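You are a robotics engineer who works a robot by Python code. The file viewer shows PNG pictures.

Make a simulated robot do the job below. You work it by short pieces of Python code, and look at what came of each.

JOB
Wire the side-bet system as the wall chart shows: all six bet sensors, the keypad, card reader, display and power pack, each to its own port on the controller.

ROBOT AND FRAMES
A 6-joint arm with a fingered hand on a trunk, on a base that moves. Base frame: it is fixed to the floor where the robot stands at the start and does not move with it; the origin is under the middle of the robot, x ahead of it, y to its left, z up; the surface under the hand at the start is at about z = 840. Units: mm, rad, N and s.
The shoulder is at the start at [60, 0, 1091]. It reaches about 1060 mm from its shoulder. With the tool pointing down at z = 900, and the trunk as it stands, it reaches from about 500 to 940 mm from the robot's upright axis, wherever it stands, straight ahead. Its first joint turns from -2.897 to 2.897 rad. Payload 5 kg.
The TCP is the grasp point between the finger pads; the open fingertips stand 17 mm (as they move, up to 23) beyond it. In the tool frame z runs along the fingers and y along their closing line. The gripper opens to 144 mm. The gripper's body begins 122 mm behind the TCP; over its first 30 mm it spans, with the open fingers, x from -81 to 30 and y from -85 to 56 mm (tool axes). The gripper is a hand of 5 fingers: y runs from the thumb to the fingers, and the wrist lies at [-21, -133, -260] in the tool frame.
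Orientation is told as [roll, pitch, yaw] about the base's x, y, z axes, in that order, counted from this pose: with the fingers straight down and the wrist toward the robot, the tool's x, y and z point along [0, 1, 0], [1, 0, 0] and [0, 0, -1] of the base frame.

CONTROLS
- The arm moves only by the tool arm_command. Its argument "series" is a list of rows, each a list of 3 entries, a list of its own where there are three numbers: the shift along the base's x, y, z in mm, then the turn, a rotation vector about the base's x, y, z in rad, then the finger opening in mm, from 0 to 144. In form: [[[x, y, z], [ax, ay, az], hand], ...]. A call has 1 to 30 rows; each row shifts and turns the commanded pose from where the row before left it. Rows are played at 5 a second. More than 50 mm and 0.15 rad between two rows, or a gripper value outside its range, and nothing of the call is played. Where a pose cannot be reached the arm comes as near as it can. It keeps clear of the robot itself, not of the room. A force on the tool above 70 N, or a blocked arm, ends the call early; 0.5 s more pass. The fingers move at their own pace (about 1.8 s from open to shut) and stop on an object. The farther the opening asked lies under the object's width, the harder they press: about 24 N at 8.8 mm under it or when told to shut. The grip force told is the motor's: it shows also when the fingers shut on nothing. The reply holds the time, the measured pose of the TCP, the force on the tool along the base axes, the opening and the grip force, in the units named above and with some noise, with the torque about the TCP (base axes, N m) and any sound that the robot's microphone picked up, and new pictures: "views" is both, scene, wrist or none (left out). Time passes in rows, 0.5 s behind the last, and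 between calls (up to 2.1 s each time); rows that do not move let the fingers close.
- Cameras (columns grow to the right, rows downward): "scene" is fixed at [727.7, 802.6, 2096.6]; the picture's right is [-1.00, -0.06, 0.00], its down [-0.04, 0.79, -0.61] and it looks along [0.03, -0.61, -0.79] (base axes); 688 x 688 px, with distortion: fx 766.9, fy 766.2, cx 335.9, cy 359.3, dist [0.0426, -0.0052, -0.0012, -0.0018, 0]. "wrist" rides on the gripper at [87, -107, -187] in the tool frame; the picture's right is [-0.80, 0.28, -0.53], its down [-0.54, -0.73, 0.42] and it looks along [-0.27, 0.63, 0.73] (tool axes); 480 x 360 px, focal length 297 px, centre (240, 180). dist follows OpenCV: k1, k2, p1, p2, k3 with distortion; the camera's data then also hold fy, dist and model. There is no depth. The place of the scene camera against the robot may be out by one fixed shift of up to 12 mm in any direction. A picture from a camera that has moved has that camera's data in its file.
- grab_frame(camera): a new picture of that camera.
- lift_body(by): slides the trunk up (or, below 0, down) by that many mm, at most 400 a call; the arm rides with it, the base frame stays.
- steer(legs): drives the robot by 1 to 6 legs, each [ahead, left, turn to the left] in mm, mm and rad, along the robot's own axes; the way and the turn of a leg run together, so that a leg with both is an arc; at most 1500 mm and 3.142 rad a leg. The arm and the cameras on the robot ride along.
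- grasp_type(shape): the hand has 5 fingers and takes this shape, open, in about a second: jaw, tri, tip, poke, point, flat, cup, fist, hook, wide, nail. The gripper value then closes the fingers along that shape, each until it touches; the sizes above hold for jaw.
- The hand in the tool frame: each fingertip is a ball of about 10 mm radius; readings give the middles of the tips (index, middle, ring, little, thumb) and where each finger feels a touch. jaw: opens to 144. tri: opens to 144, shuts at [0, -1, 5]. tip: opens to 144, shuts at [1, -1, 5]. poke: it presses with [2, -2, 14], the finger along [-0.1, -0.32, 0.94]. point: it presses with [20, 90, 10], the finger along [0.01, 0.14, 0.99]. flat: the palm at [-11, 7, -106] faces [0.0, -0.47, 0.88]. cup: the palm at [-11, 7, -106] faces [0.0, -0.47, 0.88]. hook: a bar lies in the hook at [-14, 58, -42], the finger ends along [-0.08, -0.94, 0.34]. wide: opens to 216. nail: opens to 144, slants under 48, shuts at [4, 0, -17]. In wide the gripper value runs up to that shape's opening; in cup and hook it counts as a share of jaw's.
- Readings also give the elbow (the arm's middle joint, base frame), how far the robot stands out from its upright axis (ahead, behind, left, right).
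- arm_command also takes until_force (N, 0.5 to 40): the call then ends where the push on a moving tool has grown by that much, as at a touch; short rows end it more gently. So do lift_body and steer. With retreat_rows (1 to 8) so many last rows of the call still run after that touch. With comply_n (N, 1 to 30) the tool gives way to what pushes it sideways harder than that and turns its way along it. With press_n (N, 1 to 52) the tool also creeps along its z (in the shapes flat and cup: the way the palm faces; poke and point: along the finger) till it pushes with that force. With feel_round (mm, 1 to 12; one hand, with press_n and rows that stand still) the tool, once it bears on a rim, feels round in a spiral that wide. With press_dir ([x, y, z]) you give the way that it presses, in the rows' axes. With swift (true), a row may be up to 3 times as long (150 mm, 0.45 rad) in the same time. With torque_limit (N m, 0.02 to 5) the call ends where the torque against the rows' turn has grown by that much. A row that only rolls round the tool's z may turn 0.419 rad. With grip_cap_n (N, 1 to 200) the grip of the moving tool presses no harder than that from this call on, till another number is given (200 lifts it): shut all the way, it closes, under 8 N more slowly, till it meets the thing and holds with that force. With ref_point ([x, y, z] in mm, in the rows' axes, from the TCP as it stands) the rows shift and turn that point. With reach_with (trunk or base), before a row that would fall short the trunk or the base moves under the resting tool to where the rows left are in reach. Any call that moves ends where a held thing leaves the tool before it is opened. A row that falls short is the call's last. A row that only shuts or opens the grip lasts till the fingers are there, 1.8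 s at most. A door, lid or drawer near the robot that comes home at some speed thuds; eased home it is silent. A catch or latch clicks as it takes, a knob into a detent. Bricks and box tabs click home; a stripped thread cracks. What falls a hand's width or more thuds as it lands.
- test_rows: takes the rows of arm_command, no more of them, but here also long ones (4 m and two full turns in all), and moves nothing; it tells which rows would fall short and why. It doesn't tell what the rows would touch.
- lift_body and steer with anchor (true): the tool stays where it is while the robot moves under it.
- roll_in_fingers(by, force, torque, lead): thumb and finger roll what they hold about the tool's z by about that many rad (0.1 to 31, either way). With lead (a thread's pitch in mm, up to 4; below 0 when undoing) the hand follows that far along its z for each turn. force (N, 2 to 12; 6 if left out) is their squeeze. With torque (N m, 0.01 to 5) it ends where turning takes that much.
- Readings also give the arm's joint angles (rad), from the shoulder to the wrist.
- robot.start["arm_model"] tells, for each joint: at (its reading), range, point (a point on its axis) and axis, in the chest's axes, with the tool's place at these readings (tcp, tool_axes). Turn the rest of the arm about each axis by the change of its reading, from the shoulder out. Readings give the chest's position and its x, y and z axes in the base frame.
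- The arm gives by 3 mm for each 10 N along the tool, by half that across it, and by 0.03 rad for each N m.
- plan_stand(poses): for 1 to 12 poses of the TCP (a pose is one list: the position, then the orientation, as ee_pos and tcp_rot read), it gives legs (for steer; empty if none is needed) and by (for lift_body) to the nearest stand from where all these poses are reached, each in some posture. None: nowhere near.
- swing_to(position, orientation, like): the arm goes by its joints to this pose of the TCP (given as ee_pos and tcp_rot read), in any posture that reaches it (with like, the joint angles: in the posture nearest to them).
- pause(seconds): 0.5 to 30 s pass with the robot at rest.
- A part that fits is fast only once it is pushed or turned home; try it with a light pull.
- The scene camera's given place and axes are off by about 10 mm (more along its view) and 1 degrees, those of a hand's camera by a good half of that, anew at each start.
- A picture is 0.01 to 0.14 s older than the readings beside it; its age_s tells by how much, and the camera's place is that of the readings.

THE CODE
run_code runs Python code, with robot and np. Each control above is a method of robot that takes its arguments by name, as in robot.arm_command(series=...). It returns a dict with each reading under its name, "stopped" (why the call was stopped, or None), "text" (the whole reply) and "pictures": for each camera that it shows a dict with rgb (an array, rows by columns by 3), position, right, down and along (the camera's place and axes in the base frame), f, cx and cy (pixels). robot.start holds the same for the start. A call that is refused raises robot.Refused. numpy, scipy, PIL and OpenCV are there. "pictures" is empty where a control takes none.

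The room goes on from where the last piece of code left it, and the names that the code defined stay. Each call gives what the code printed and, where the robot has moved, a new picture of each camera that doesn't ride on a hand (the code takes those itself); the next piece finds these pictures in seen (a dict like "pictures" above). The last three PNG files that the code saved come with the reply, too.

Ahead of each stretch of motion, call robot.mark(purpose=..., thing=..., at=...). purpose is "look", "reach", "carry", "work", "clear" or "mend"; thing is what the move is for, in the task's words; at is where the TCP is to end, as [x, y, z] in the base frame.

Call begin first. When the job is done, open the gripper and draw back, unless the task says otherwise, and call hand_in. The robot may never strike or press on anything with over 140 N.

Request:
begin()

```text
The code runs in /workdir/runs/start0.
time: 0.0
ee_pos: [499.7, -200.8, 1170.5]
tcp_rot: [0.0, 0.001, 0.002]
wrist_force: [0.9, 0.1, 0.1]
torque: [0.02, 0.04, -0.02]
gripper_width: 143.9
grip_force: 0.0
shape: jaw
fingertips: [[9.3, 81.0, 5.1], [-15.6, 82.5, 5.8], [-38.3, 83.0, 0.5], [-60.6, 80.5, -26.4], [-0.5, -82.8, 3.4]]
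joint angles: [0.625, -0.206, 0.0, 1.906, 0.15, 1.107, -1.098]
elbow: [31.4, 20.9, 1443.0]
trunk travel left (down, up): [-500.0, 90.0]
robot x, y, heading: [-1.5, -1.8, -0.0]
stands out: [608.0, 319.0, 319.0, 319.0]
chest position: [0.3, -0.7, 1090.6]
chest axes: [[1.0, 0.0, -0.0004], [0.0, 1.0, 0.0], [0.0004, 0.0, 1.0]]
at 0 s; pictures: scene
```

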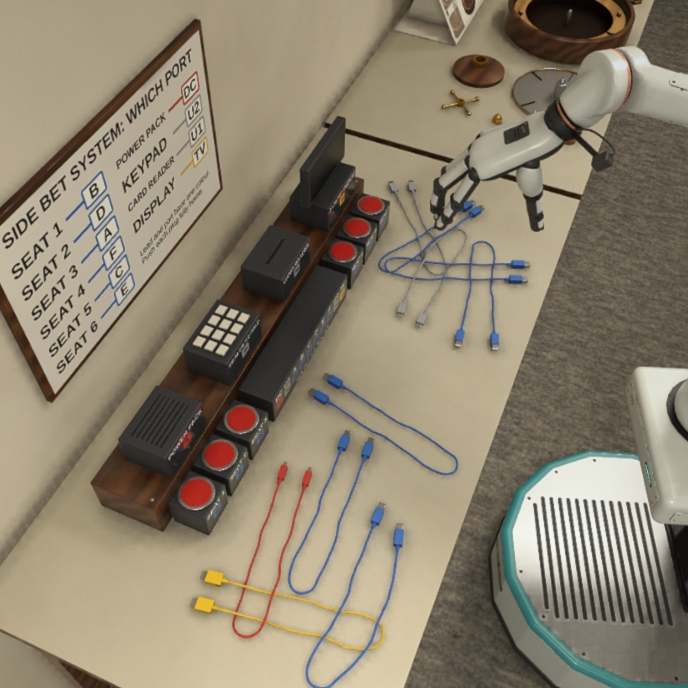

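```python
import numpy as np, cv2, json
from PIL import Image
s=robot.start
for k,v in s.items():
    if k not in('pictures',): print(k, v)
for c,p in s['pictures'].items():
    print(c,{k:v for k,v in p.items() if k!='rgb'})
r=robot.grab_frame(camera='wrist')
print(r['text'])
p=r['pictures']['wrist']
print({k:v for k,v in p.items() if k!='rgb'})
Image.fromarray(p['rgb']).resize((1440,1080),Image.LANCZOS).save('w0.png')
Image.fromarray(s['pictures']['scene']['rgb']).resize((1720,1720),Image.LANCZOS).save('s0.png')
```

```text
stopped None
text time: 0.0
ee_pos: [499.7, -200.8, 1170.5]
tcp_rot: [0.0, 0.001, 0.002]
wrist_force: [0.9, 0.1, 0.1]
torque: [0.02, 0.04, -0.02]
gripper_width: 143.9
grip_force: 0.0
shape: jaw
fingertips: [[9.3, 81.0, 5.1], [-15.6, 82.5, 5.8], [-38.3, 83.0, 0.5], [-60.6, 80.5, -26.4], [-0.5, -82.8, 3.4]]
joint angles: [0.625, -0.206, 0.0, 1.906, 0.15, 1.107, -1.098]
elbow: [31.4, 20.9, 1443.0]
trunk travel left (down, up): [-500.0, 90.0]
robot x, y, heading: [-1.5, -1.8, -0.0]
stands out: [608.0, 319.0, 319.0, 319.0]
chest position: [0.3, -0.7, 1090.6]
chest axes: [[1.0, 0.0, -0.0004], [0.0, 1.0, 0.0], [0.0004, 0.0, 1.0]]
time 0.0
ee_pos [499.7, -200.8, 1170.5]
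tcp_rot [0.0, 0.001, 0.002]
wrist_force [0.9, 0.1, 0.1]
torque [0.02, 0.04, -0.02]
gripper_width 143.9
grip_force 0.0
shape jaw
fingertips [[9.3, 81.0, 5.1], [-15.6, 82.5, 5.8], [-38.3, 83.0, 0.5], [-60.6, 80.5, -26.4], [-0.5, -82.8, 3.4]]
joint angles [0.625, -0.206, 0.0, 1.906, 0.15, 1.107, -1.098]
elbow [31.4, 20.9, 1443.0]
trunk travel left (down, up) [-500.0, 90.0]
robot x, y, heading [-1.5, -1.8, -0.0]
stands out [608.0, 319.0, 319.0, 319.0]
chest position [0.3, -0.7, 1090.6]
chest axes [[1.0, 0.0, -0.0004], [0.0, 1.0, 0.0], [0.0004, 0.0, 1.0]]
arm_model {'at': [0.62483, -0.20612, 0.0, 1.9052, 0.14992, 1.10602, -1.09746], 'range': [[-2.86234, 2.86234], [-1.46608, 2.05949], [0.0, 0.0], [0.03491, 2.56563], [-2.86234, 2.86234], [-2.86234, 2.86234], [-3.00197, 3.00197]], 'point': [[59.6, 0.0, -171.4], [59.6, 0.0, 0.3], [41.9, 12.8, 104.1], [31.8, 20.0, 354.5], [141.5, -59.1, 376.6], [365.9, -220.9, 341.0], [408.0, -220.9, 285.1]], 'axis': [[0.0004, 0.0, -1.0], [0.5849, 0.8111, 0.0002], [0.0, 0.0, 0.0], [0.5849, 0.8111, 0.0002], [0.8045, -0.5801, -0.1276], [0.9166, 0.3946, 0.0647], [0.6021, -0.0001, -0.7984]], 'slides': [False, False, False, False, False, False, False], 'tcp': [499.3, -199.7, 80.8], 'tool_axes': [[0.0001, 1.0, 0.0], [1.0, -0.0001, 0.0004], [0.0004, 0.0, -1.0]]}
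scene {'position': array([ 727.7,  802.6, 2096.6]), 'right': array([-0.9984, -0.0558,  0.    ]), 'down': array([-0.0444,  0.7933, -0.6072]), 'along': array([ 0.0339, -0.6062, -0.7946]), 'f': 766.9, 'cx': 335.9, 'cy': 359.3, 'fy': 766.2, 'dist': array([ 0.0426, -0.0052, -0.0012, -0.0018,  0.    ]), 'model': 'radial', 'age_s': 0.124}
wrist {'position': array([ 392.4, -113.6, 1357.9]), 'right': array([ 0.2824, -0.7957,  0.5357]), 'down': array([-0.7251, -0.5427, -0.4238]), 'along': array([ 0.628 , -0.2687, -0.7303]), 'f': 297.2, 'cx': 240.0, 'cy': 180.0, 'age_s': 0.037}
taken
{'position': array([ 392.4, -113.6, 1357.9]), 'right': array([ 0.2824, -0.7957,  0.5357]), 'down': array([-0.7251, -0.5427, -0.4238]), 'along': array([ 0.628 , -0.2687, -0.7303]), 'f': 297.2, 'cx': 240.0, 'cy': 180.0, 'age_s': 0.037}
at 0 s; pictures: w0.png, s0.png
```

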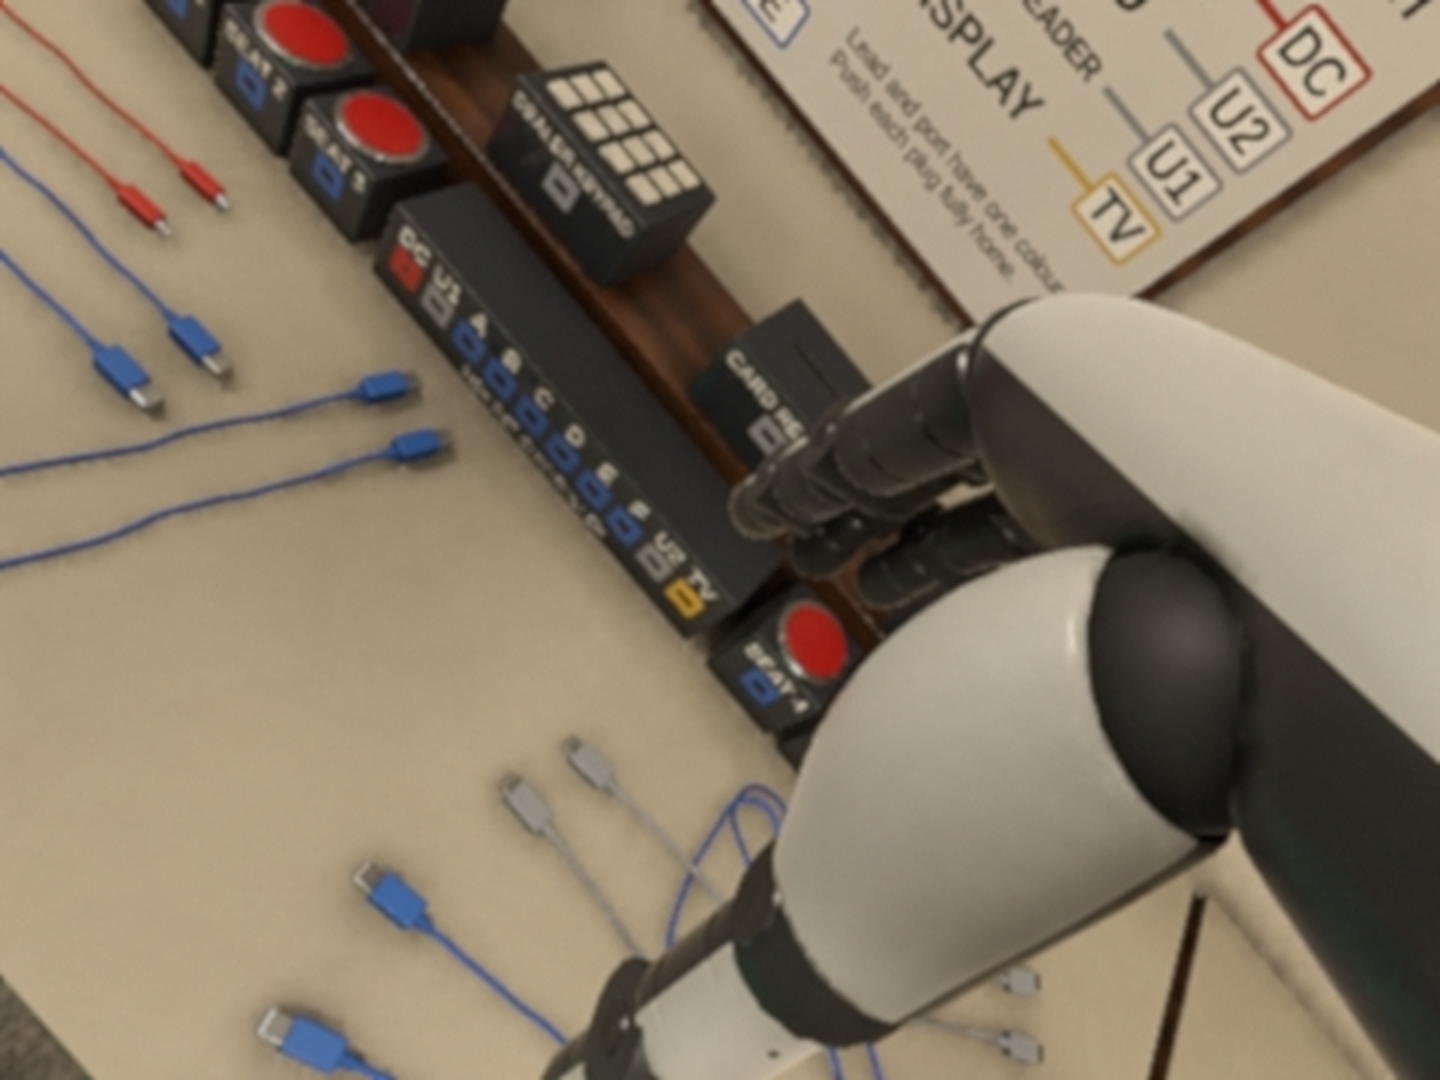

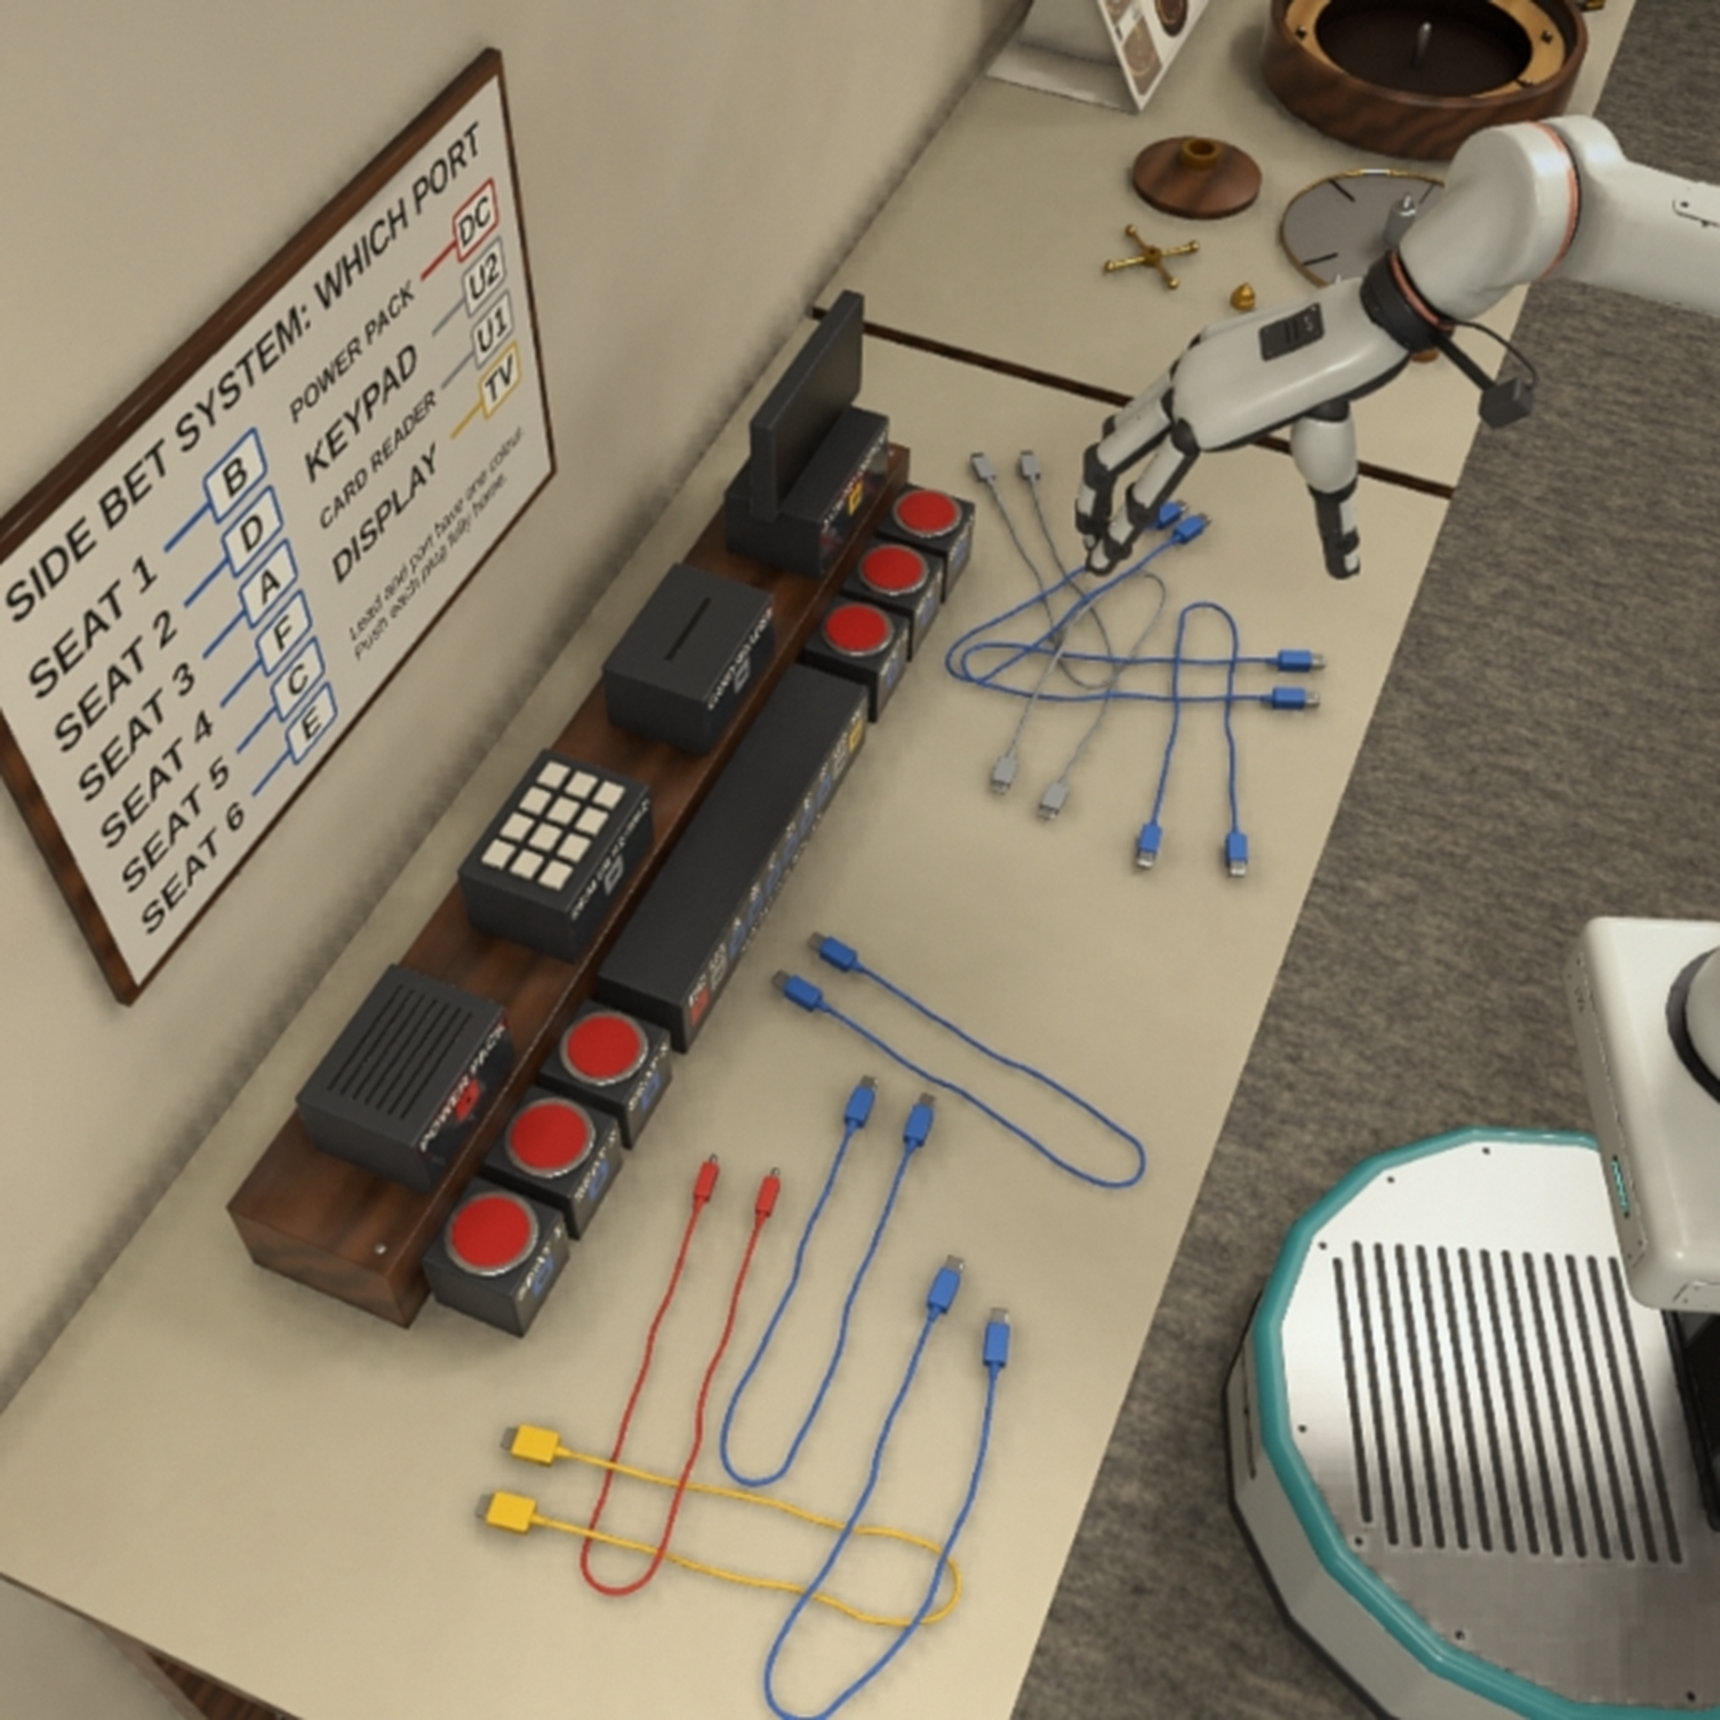

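```python
from scipy.spatial.transform import Rotation as Rot
np.set_printoptions(precision=3,suppress=True,linewidth=160)
def grab(cam,n=4):
    acc=None
    for i in range(n):
        r=robot.grab_frame(camera=cam); p=r['pictures'][cam]
        acc=p['rgb'].astype(np.float32) if acc is None else acc+p['rgb']
    p=dict(p); p['rgb']=np.clip(acc/n+.5,0,255).astype(np.uint8); p['f32']=acc/n
    return p
def camR(p): 
    R=np.array([p['right'],p['down'],p['along']],float)
    u,_,vt=np.linalg.svd(R); return u@vt
def K(p): return np.array([[p['f'],0,p['cx']],[0,p.get('fy',p['f']),p['cy']],[0,0,1.]])
def proj(p,X):
    X=np.asarray(X,float); sh=X.shape[:-1]
    Y=(X.reshape(-1,3)-p['position'])@camR(p).T
    x=Y[:,0]/Y[:,2]; y=Y[:,1]/Y[:,2]
    if 'dist' in p:
        k1,k2,p1,p2,k3=p['dist']; r2=x*x+y*y; g=1+k1*r2+k2*r2**2+k3*r2**3
        x,y=x*g+2*p1*x*y+p2*(r2+2*x*x), y*g+p1*(r2+2*y*y)+2*p2*x*y
    return np.stack([p['f']*x+p['cx'],p.get('fy',p['f'])*y+p['cy']],-1).reshape(sh+(2,))
def ray(p,uv):
    uv=np.asarray(uv,float).reshape(-1,1,2)
    n=cv2.undistortPoints(uv,K(p),np.array(p.get('dist',np.zeros(5)),float)).reshape(-1,2)
    d=np.c_[n,np.ones(len(n))]@camR(p); return d/np.linalg.norm(d,axis=1,keepdims=True)
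def onz(p,uv,z):
    d=ray(p,uv); t=(z-p['position'][2])/d[:,2]; return p['position']+d*t[:,None]
def tri(obs):
    A=np.zeros((3,3));b=np.zeros(3)
    for p,uv in obs:
        d=ray(p,uv)[0];M=np.eye(3)-np.outer(d,d);A+=M;b+=M@p['position']
    X=np.linalg.solve(A,b); return X,[proj(p,X)-uv for p,uv in obs]
def crop(p,x0,y0,x1,y1,k,name,grid=10,gamma=1.0):
    im=p['f32'] if 'f32' in p else p['rgb'].astype(np.float32)
    im=im[y0:y1,x0:x1]
    im=cv2.resize(im,None,fx=k,fy=k,interpolation=cv2.INTER_CUBIC)
    im=(255*(np.clip(im,0,255)/255)**gamma).astype(np.uint8).copy()
    if grid:
        for x in range((x0+grid-1)//grid*grid,x1,grid):
            X=int((x-x0+.5)*k); cv2.line(im,(X,0),(X,8),(0,255,0),1); cv2.putText(im,str(x),(X-12,22),0,.4,(0,255,0),1)
        for y in range((y0+grid-1)//grid*grid,y1,grid):
            Y=int((y-y0+.5)*k); cv2.line(im,(0,Y),(8,Y),(0,255,0),1); cv2.putText(im,str(y),(10,Y+4),0,.4,(0,255,0),1)
    Image.fromarray(im).save(name); return im
S0=grab('scene',12); W0=grab('wrist',12)
print(robot.grab_frame(camera='scene').keys())
# table edge, etc
print(onz(S0,np.array([[1015,1715],[1452,497],[815,312],[0,1575],[410,1327],[520,1335],[685,1052],[875,720]])/2.5-.5,840))
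for a,b in [((1003,775),(590,762)),((1052,800),(525,803)),((1148,843),(398,897)),((1237,850),(315,1040)),((838,953),(418,445)),((803,993),(385,386)),((860,1105),(195,340)),((918,1122),(122,372)),((706,1182),(203,180)),((768,1195),(140,205)),((602,1047),(380,123)),((856,630),(815,640))]:
    print(tri([(S0,np.array(a)/2.5-.5),(W0,np.array(b)/3-.5)]))
crop(S0,160,160,400,540,4,'a.png',20,0.7)
crop(W0,40,0,300,260,5,'b.png',20,0.7)
```

```text
dict_keys(['stopped', 'text', 'taken', 'pictures'])
[[ 637.771  473.354  840.   ]
 [ 212.88  -683.269  840.   ]
 [ 852.973 -945.45   840.   ]
 [1289.845  420.76   840.   ]
 [1062.015  238.376  840.   ]
 [ 984.211  240.376  840.   ]
 [ 893.963   -0.294  840.   ]
 [ 762.337 -358.27   840.   ]]
(array([ 638.529, -288.315,  835.321]), [array([4.449, 5.625]), array([ 7.444, -3.255])])
(array([ 595.008, -259.168,  839.449]), [array([5.384, 5.564]), array([ 8.416, -4.371])])
(array([ 515.721, -213.04 ,  848.433]), [array([5.843, 4.138]), array([ 8.63 , -5.873])])
(array([ 443.608, -206.199,  856.548]), [array([5.998, 2.947]), array([ 8.785, -7.719])])
(array([769.855, -85.712, 843.333]), [array([4.94 , 5.716]), array([ 7.276, -2.565])])
(array([795.419, -45.501, 843.738]), [array([4.91 , 5.611]), array([ 7.078, -2.355])])
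(array([743.874,  54.597, 846.017]), [array([5.946, 5.236]), array([ 8.447, -2.723])])
(array([698.723,  67.19 , 847.244]), [array([6.518, 5.049]), array([ 9.509, -3.203])])
(array([854.862, 125.684, 844.281]), [array([5.395, 5.427]), array([ 7.265, -1.851])])
(array([807.414, 134.562, 845.636]), [array([5.996, 5.443]), array([ 8.268, -2.15 ])])
(array([934.932,  57.248, 909.397]), [array([5.058, 6.807]), array([ 7.349, -1.868])])
(array([ 776.233, -393.191,  895.908]), [array([2.332, 6.568]), array([ 6.758, -1.356])])
at 0 s; pictures: a.png, b.png
```

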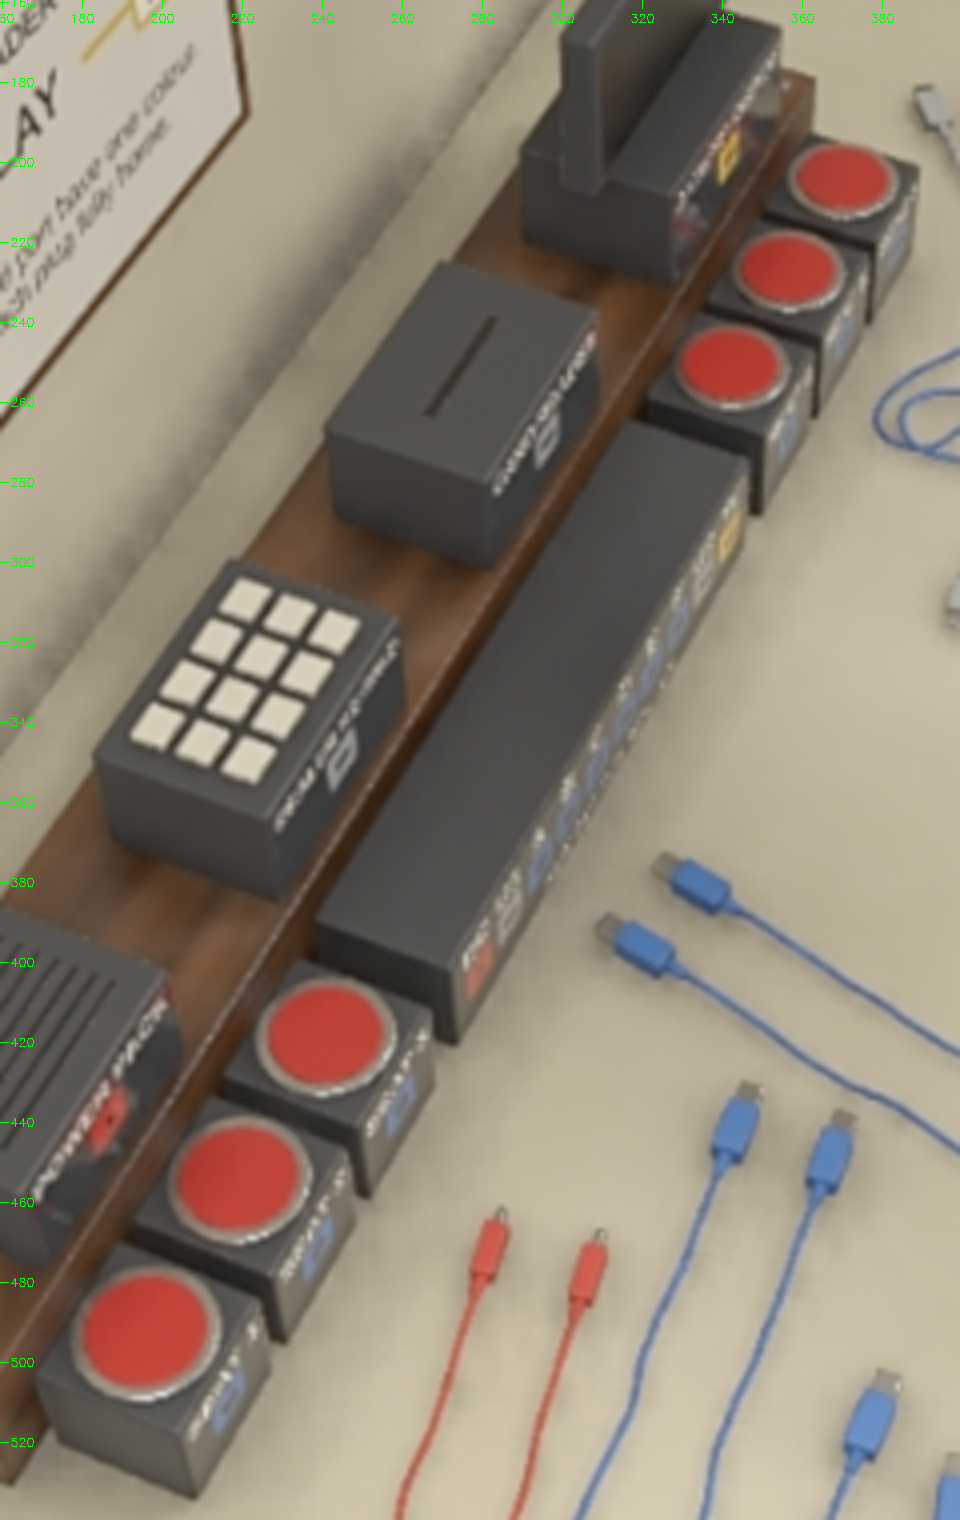

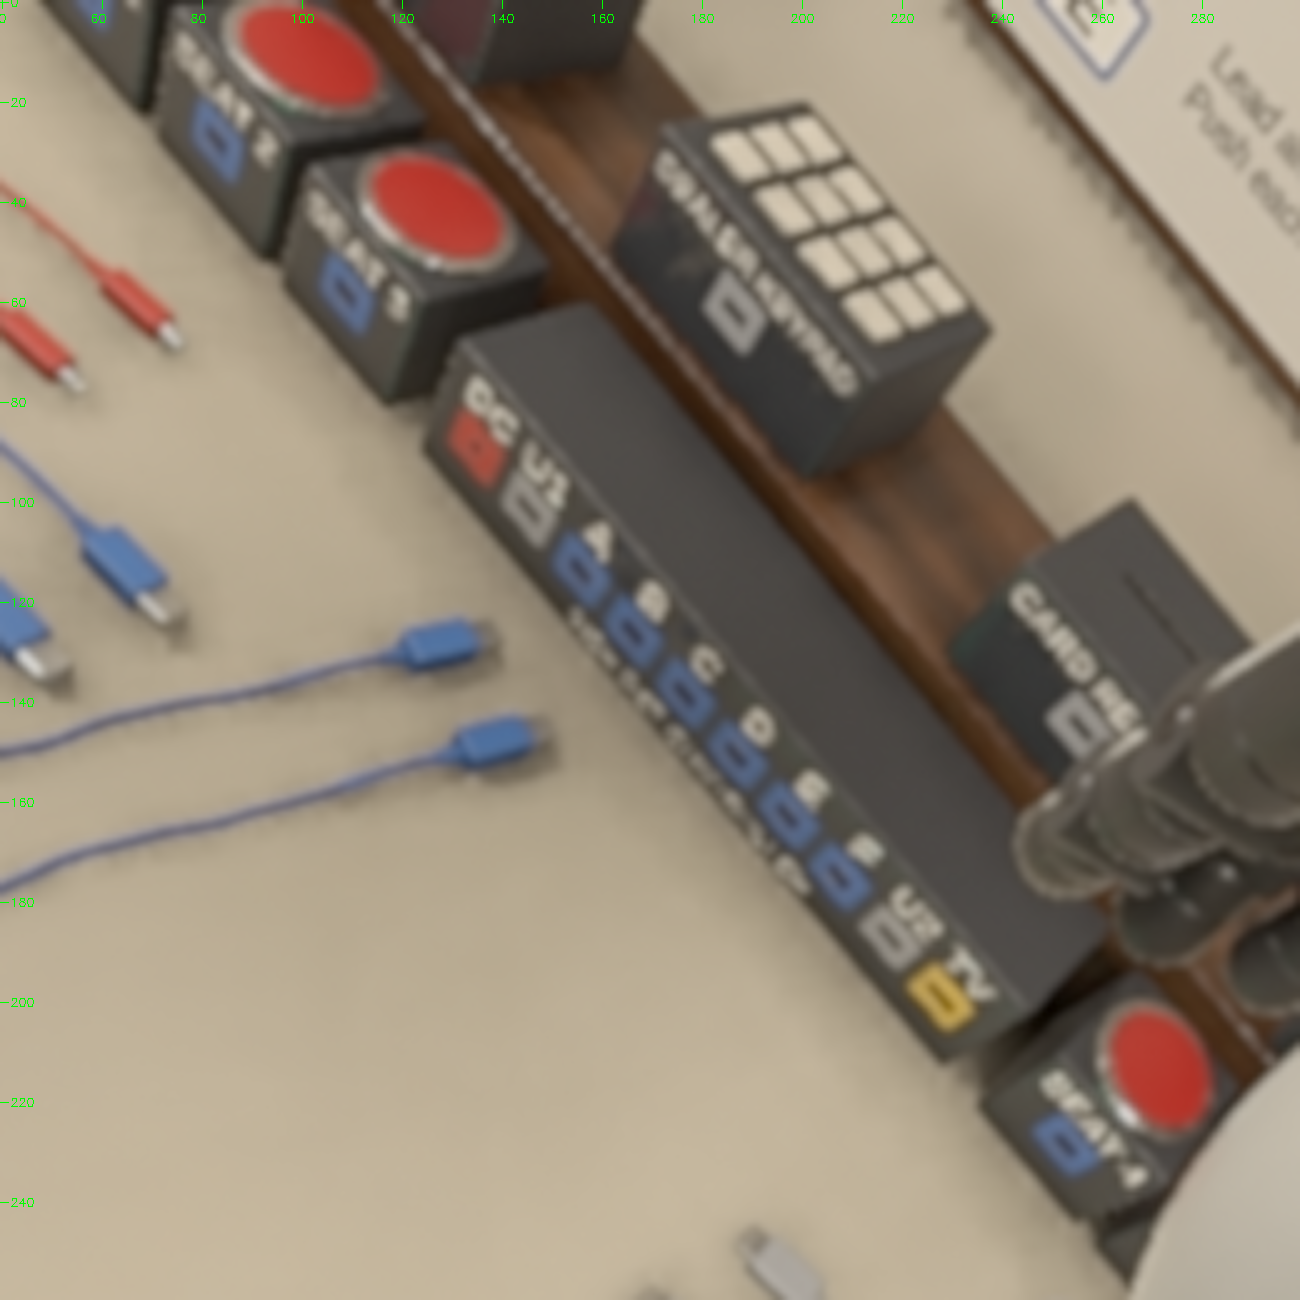

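```python
th=np.radians(-20.17)
def frame(th): return np.array([[np.cos(th),-np.sin(th),0],[np.sin(th),np.cos(th),0],[0,0,1]])
T=frame(th)   # columns u,v,z
def topview(p,z,u0,u1,v0,v1,k,name,gamma=1.0,grid=50):
    vs=v1-(np.arange(int((v1-v0)*k))+.5)/k; us=u1-(np.arange(int((u1-u0)*k))+.5)/k
    V,U=np.meshgrid(vs,us); X=np.stack([U,V,np.full_like(U,z)],-1)@T.T
    uv=proj(p,X).astype(np.float32)
    src=p['f32'] if 'f32' in p else p['rgb'].astype(np.float32)
    im=cv2.remap(src,uv[...,0],uv[...,1],cv2.INTER_CUBIC)
    im=(255*(np.clip(im,0,255)/255)**gamma).astype(np.uint8).copy()
    if grid:
        for v in range(int(np.ceil(v0/grid)*grid),int(v1),grid):
            x=int((v1-v)*k); cv2.line(im,(x,0),(x,8),(0,255,0),1); cv2.putText(im,str(v),(x-14,22),0,.4,(0,120,0),1)
        for u in range(int(np.ceil(u0/grid)*grid),int(u1),grid):
            y=int((u1-u)*k); cv2.line(im,(0,y),(8,y),(0,255,0),1); cv2.putText(im,str(u),(10,y+4),0,.4,(0,120,0),1)
    if name: Image.fromarray(im).save(name)
    return im
topview(S0,843,400,1000,-750,750,1.25,'a.png')
crop(S0,370,170,540,360,8,'b.png',20,1.0)
crop(S0,180,420,430,688,6,'c.png',20,1.0);
```

```text
at 0 s; pictures: a.png, b.png, c.png
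```

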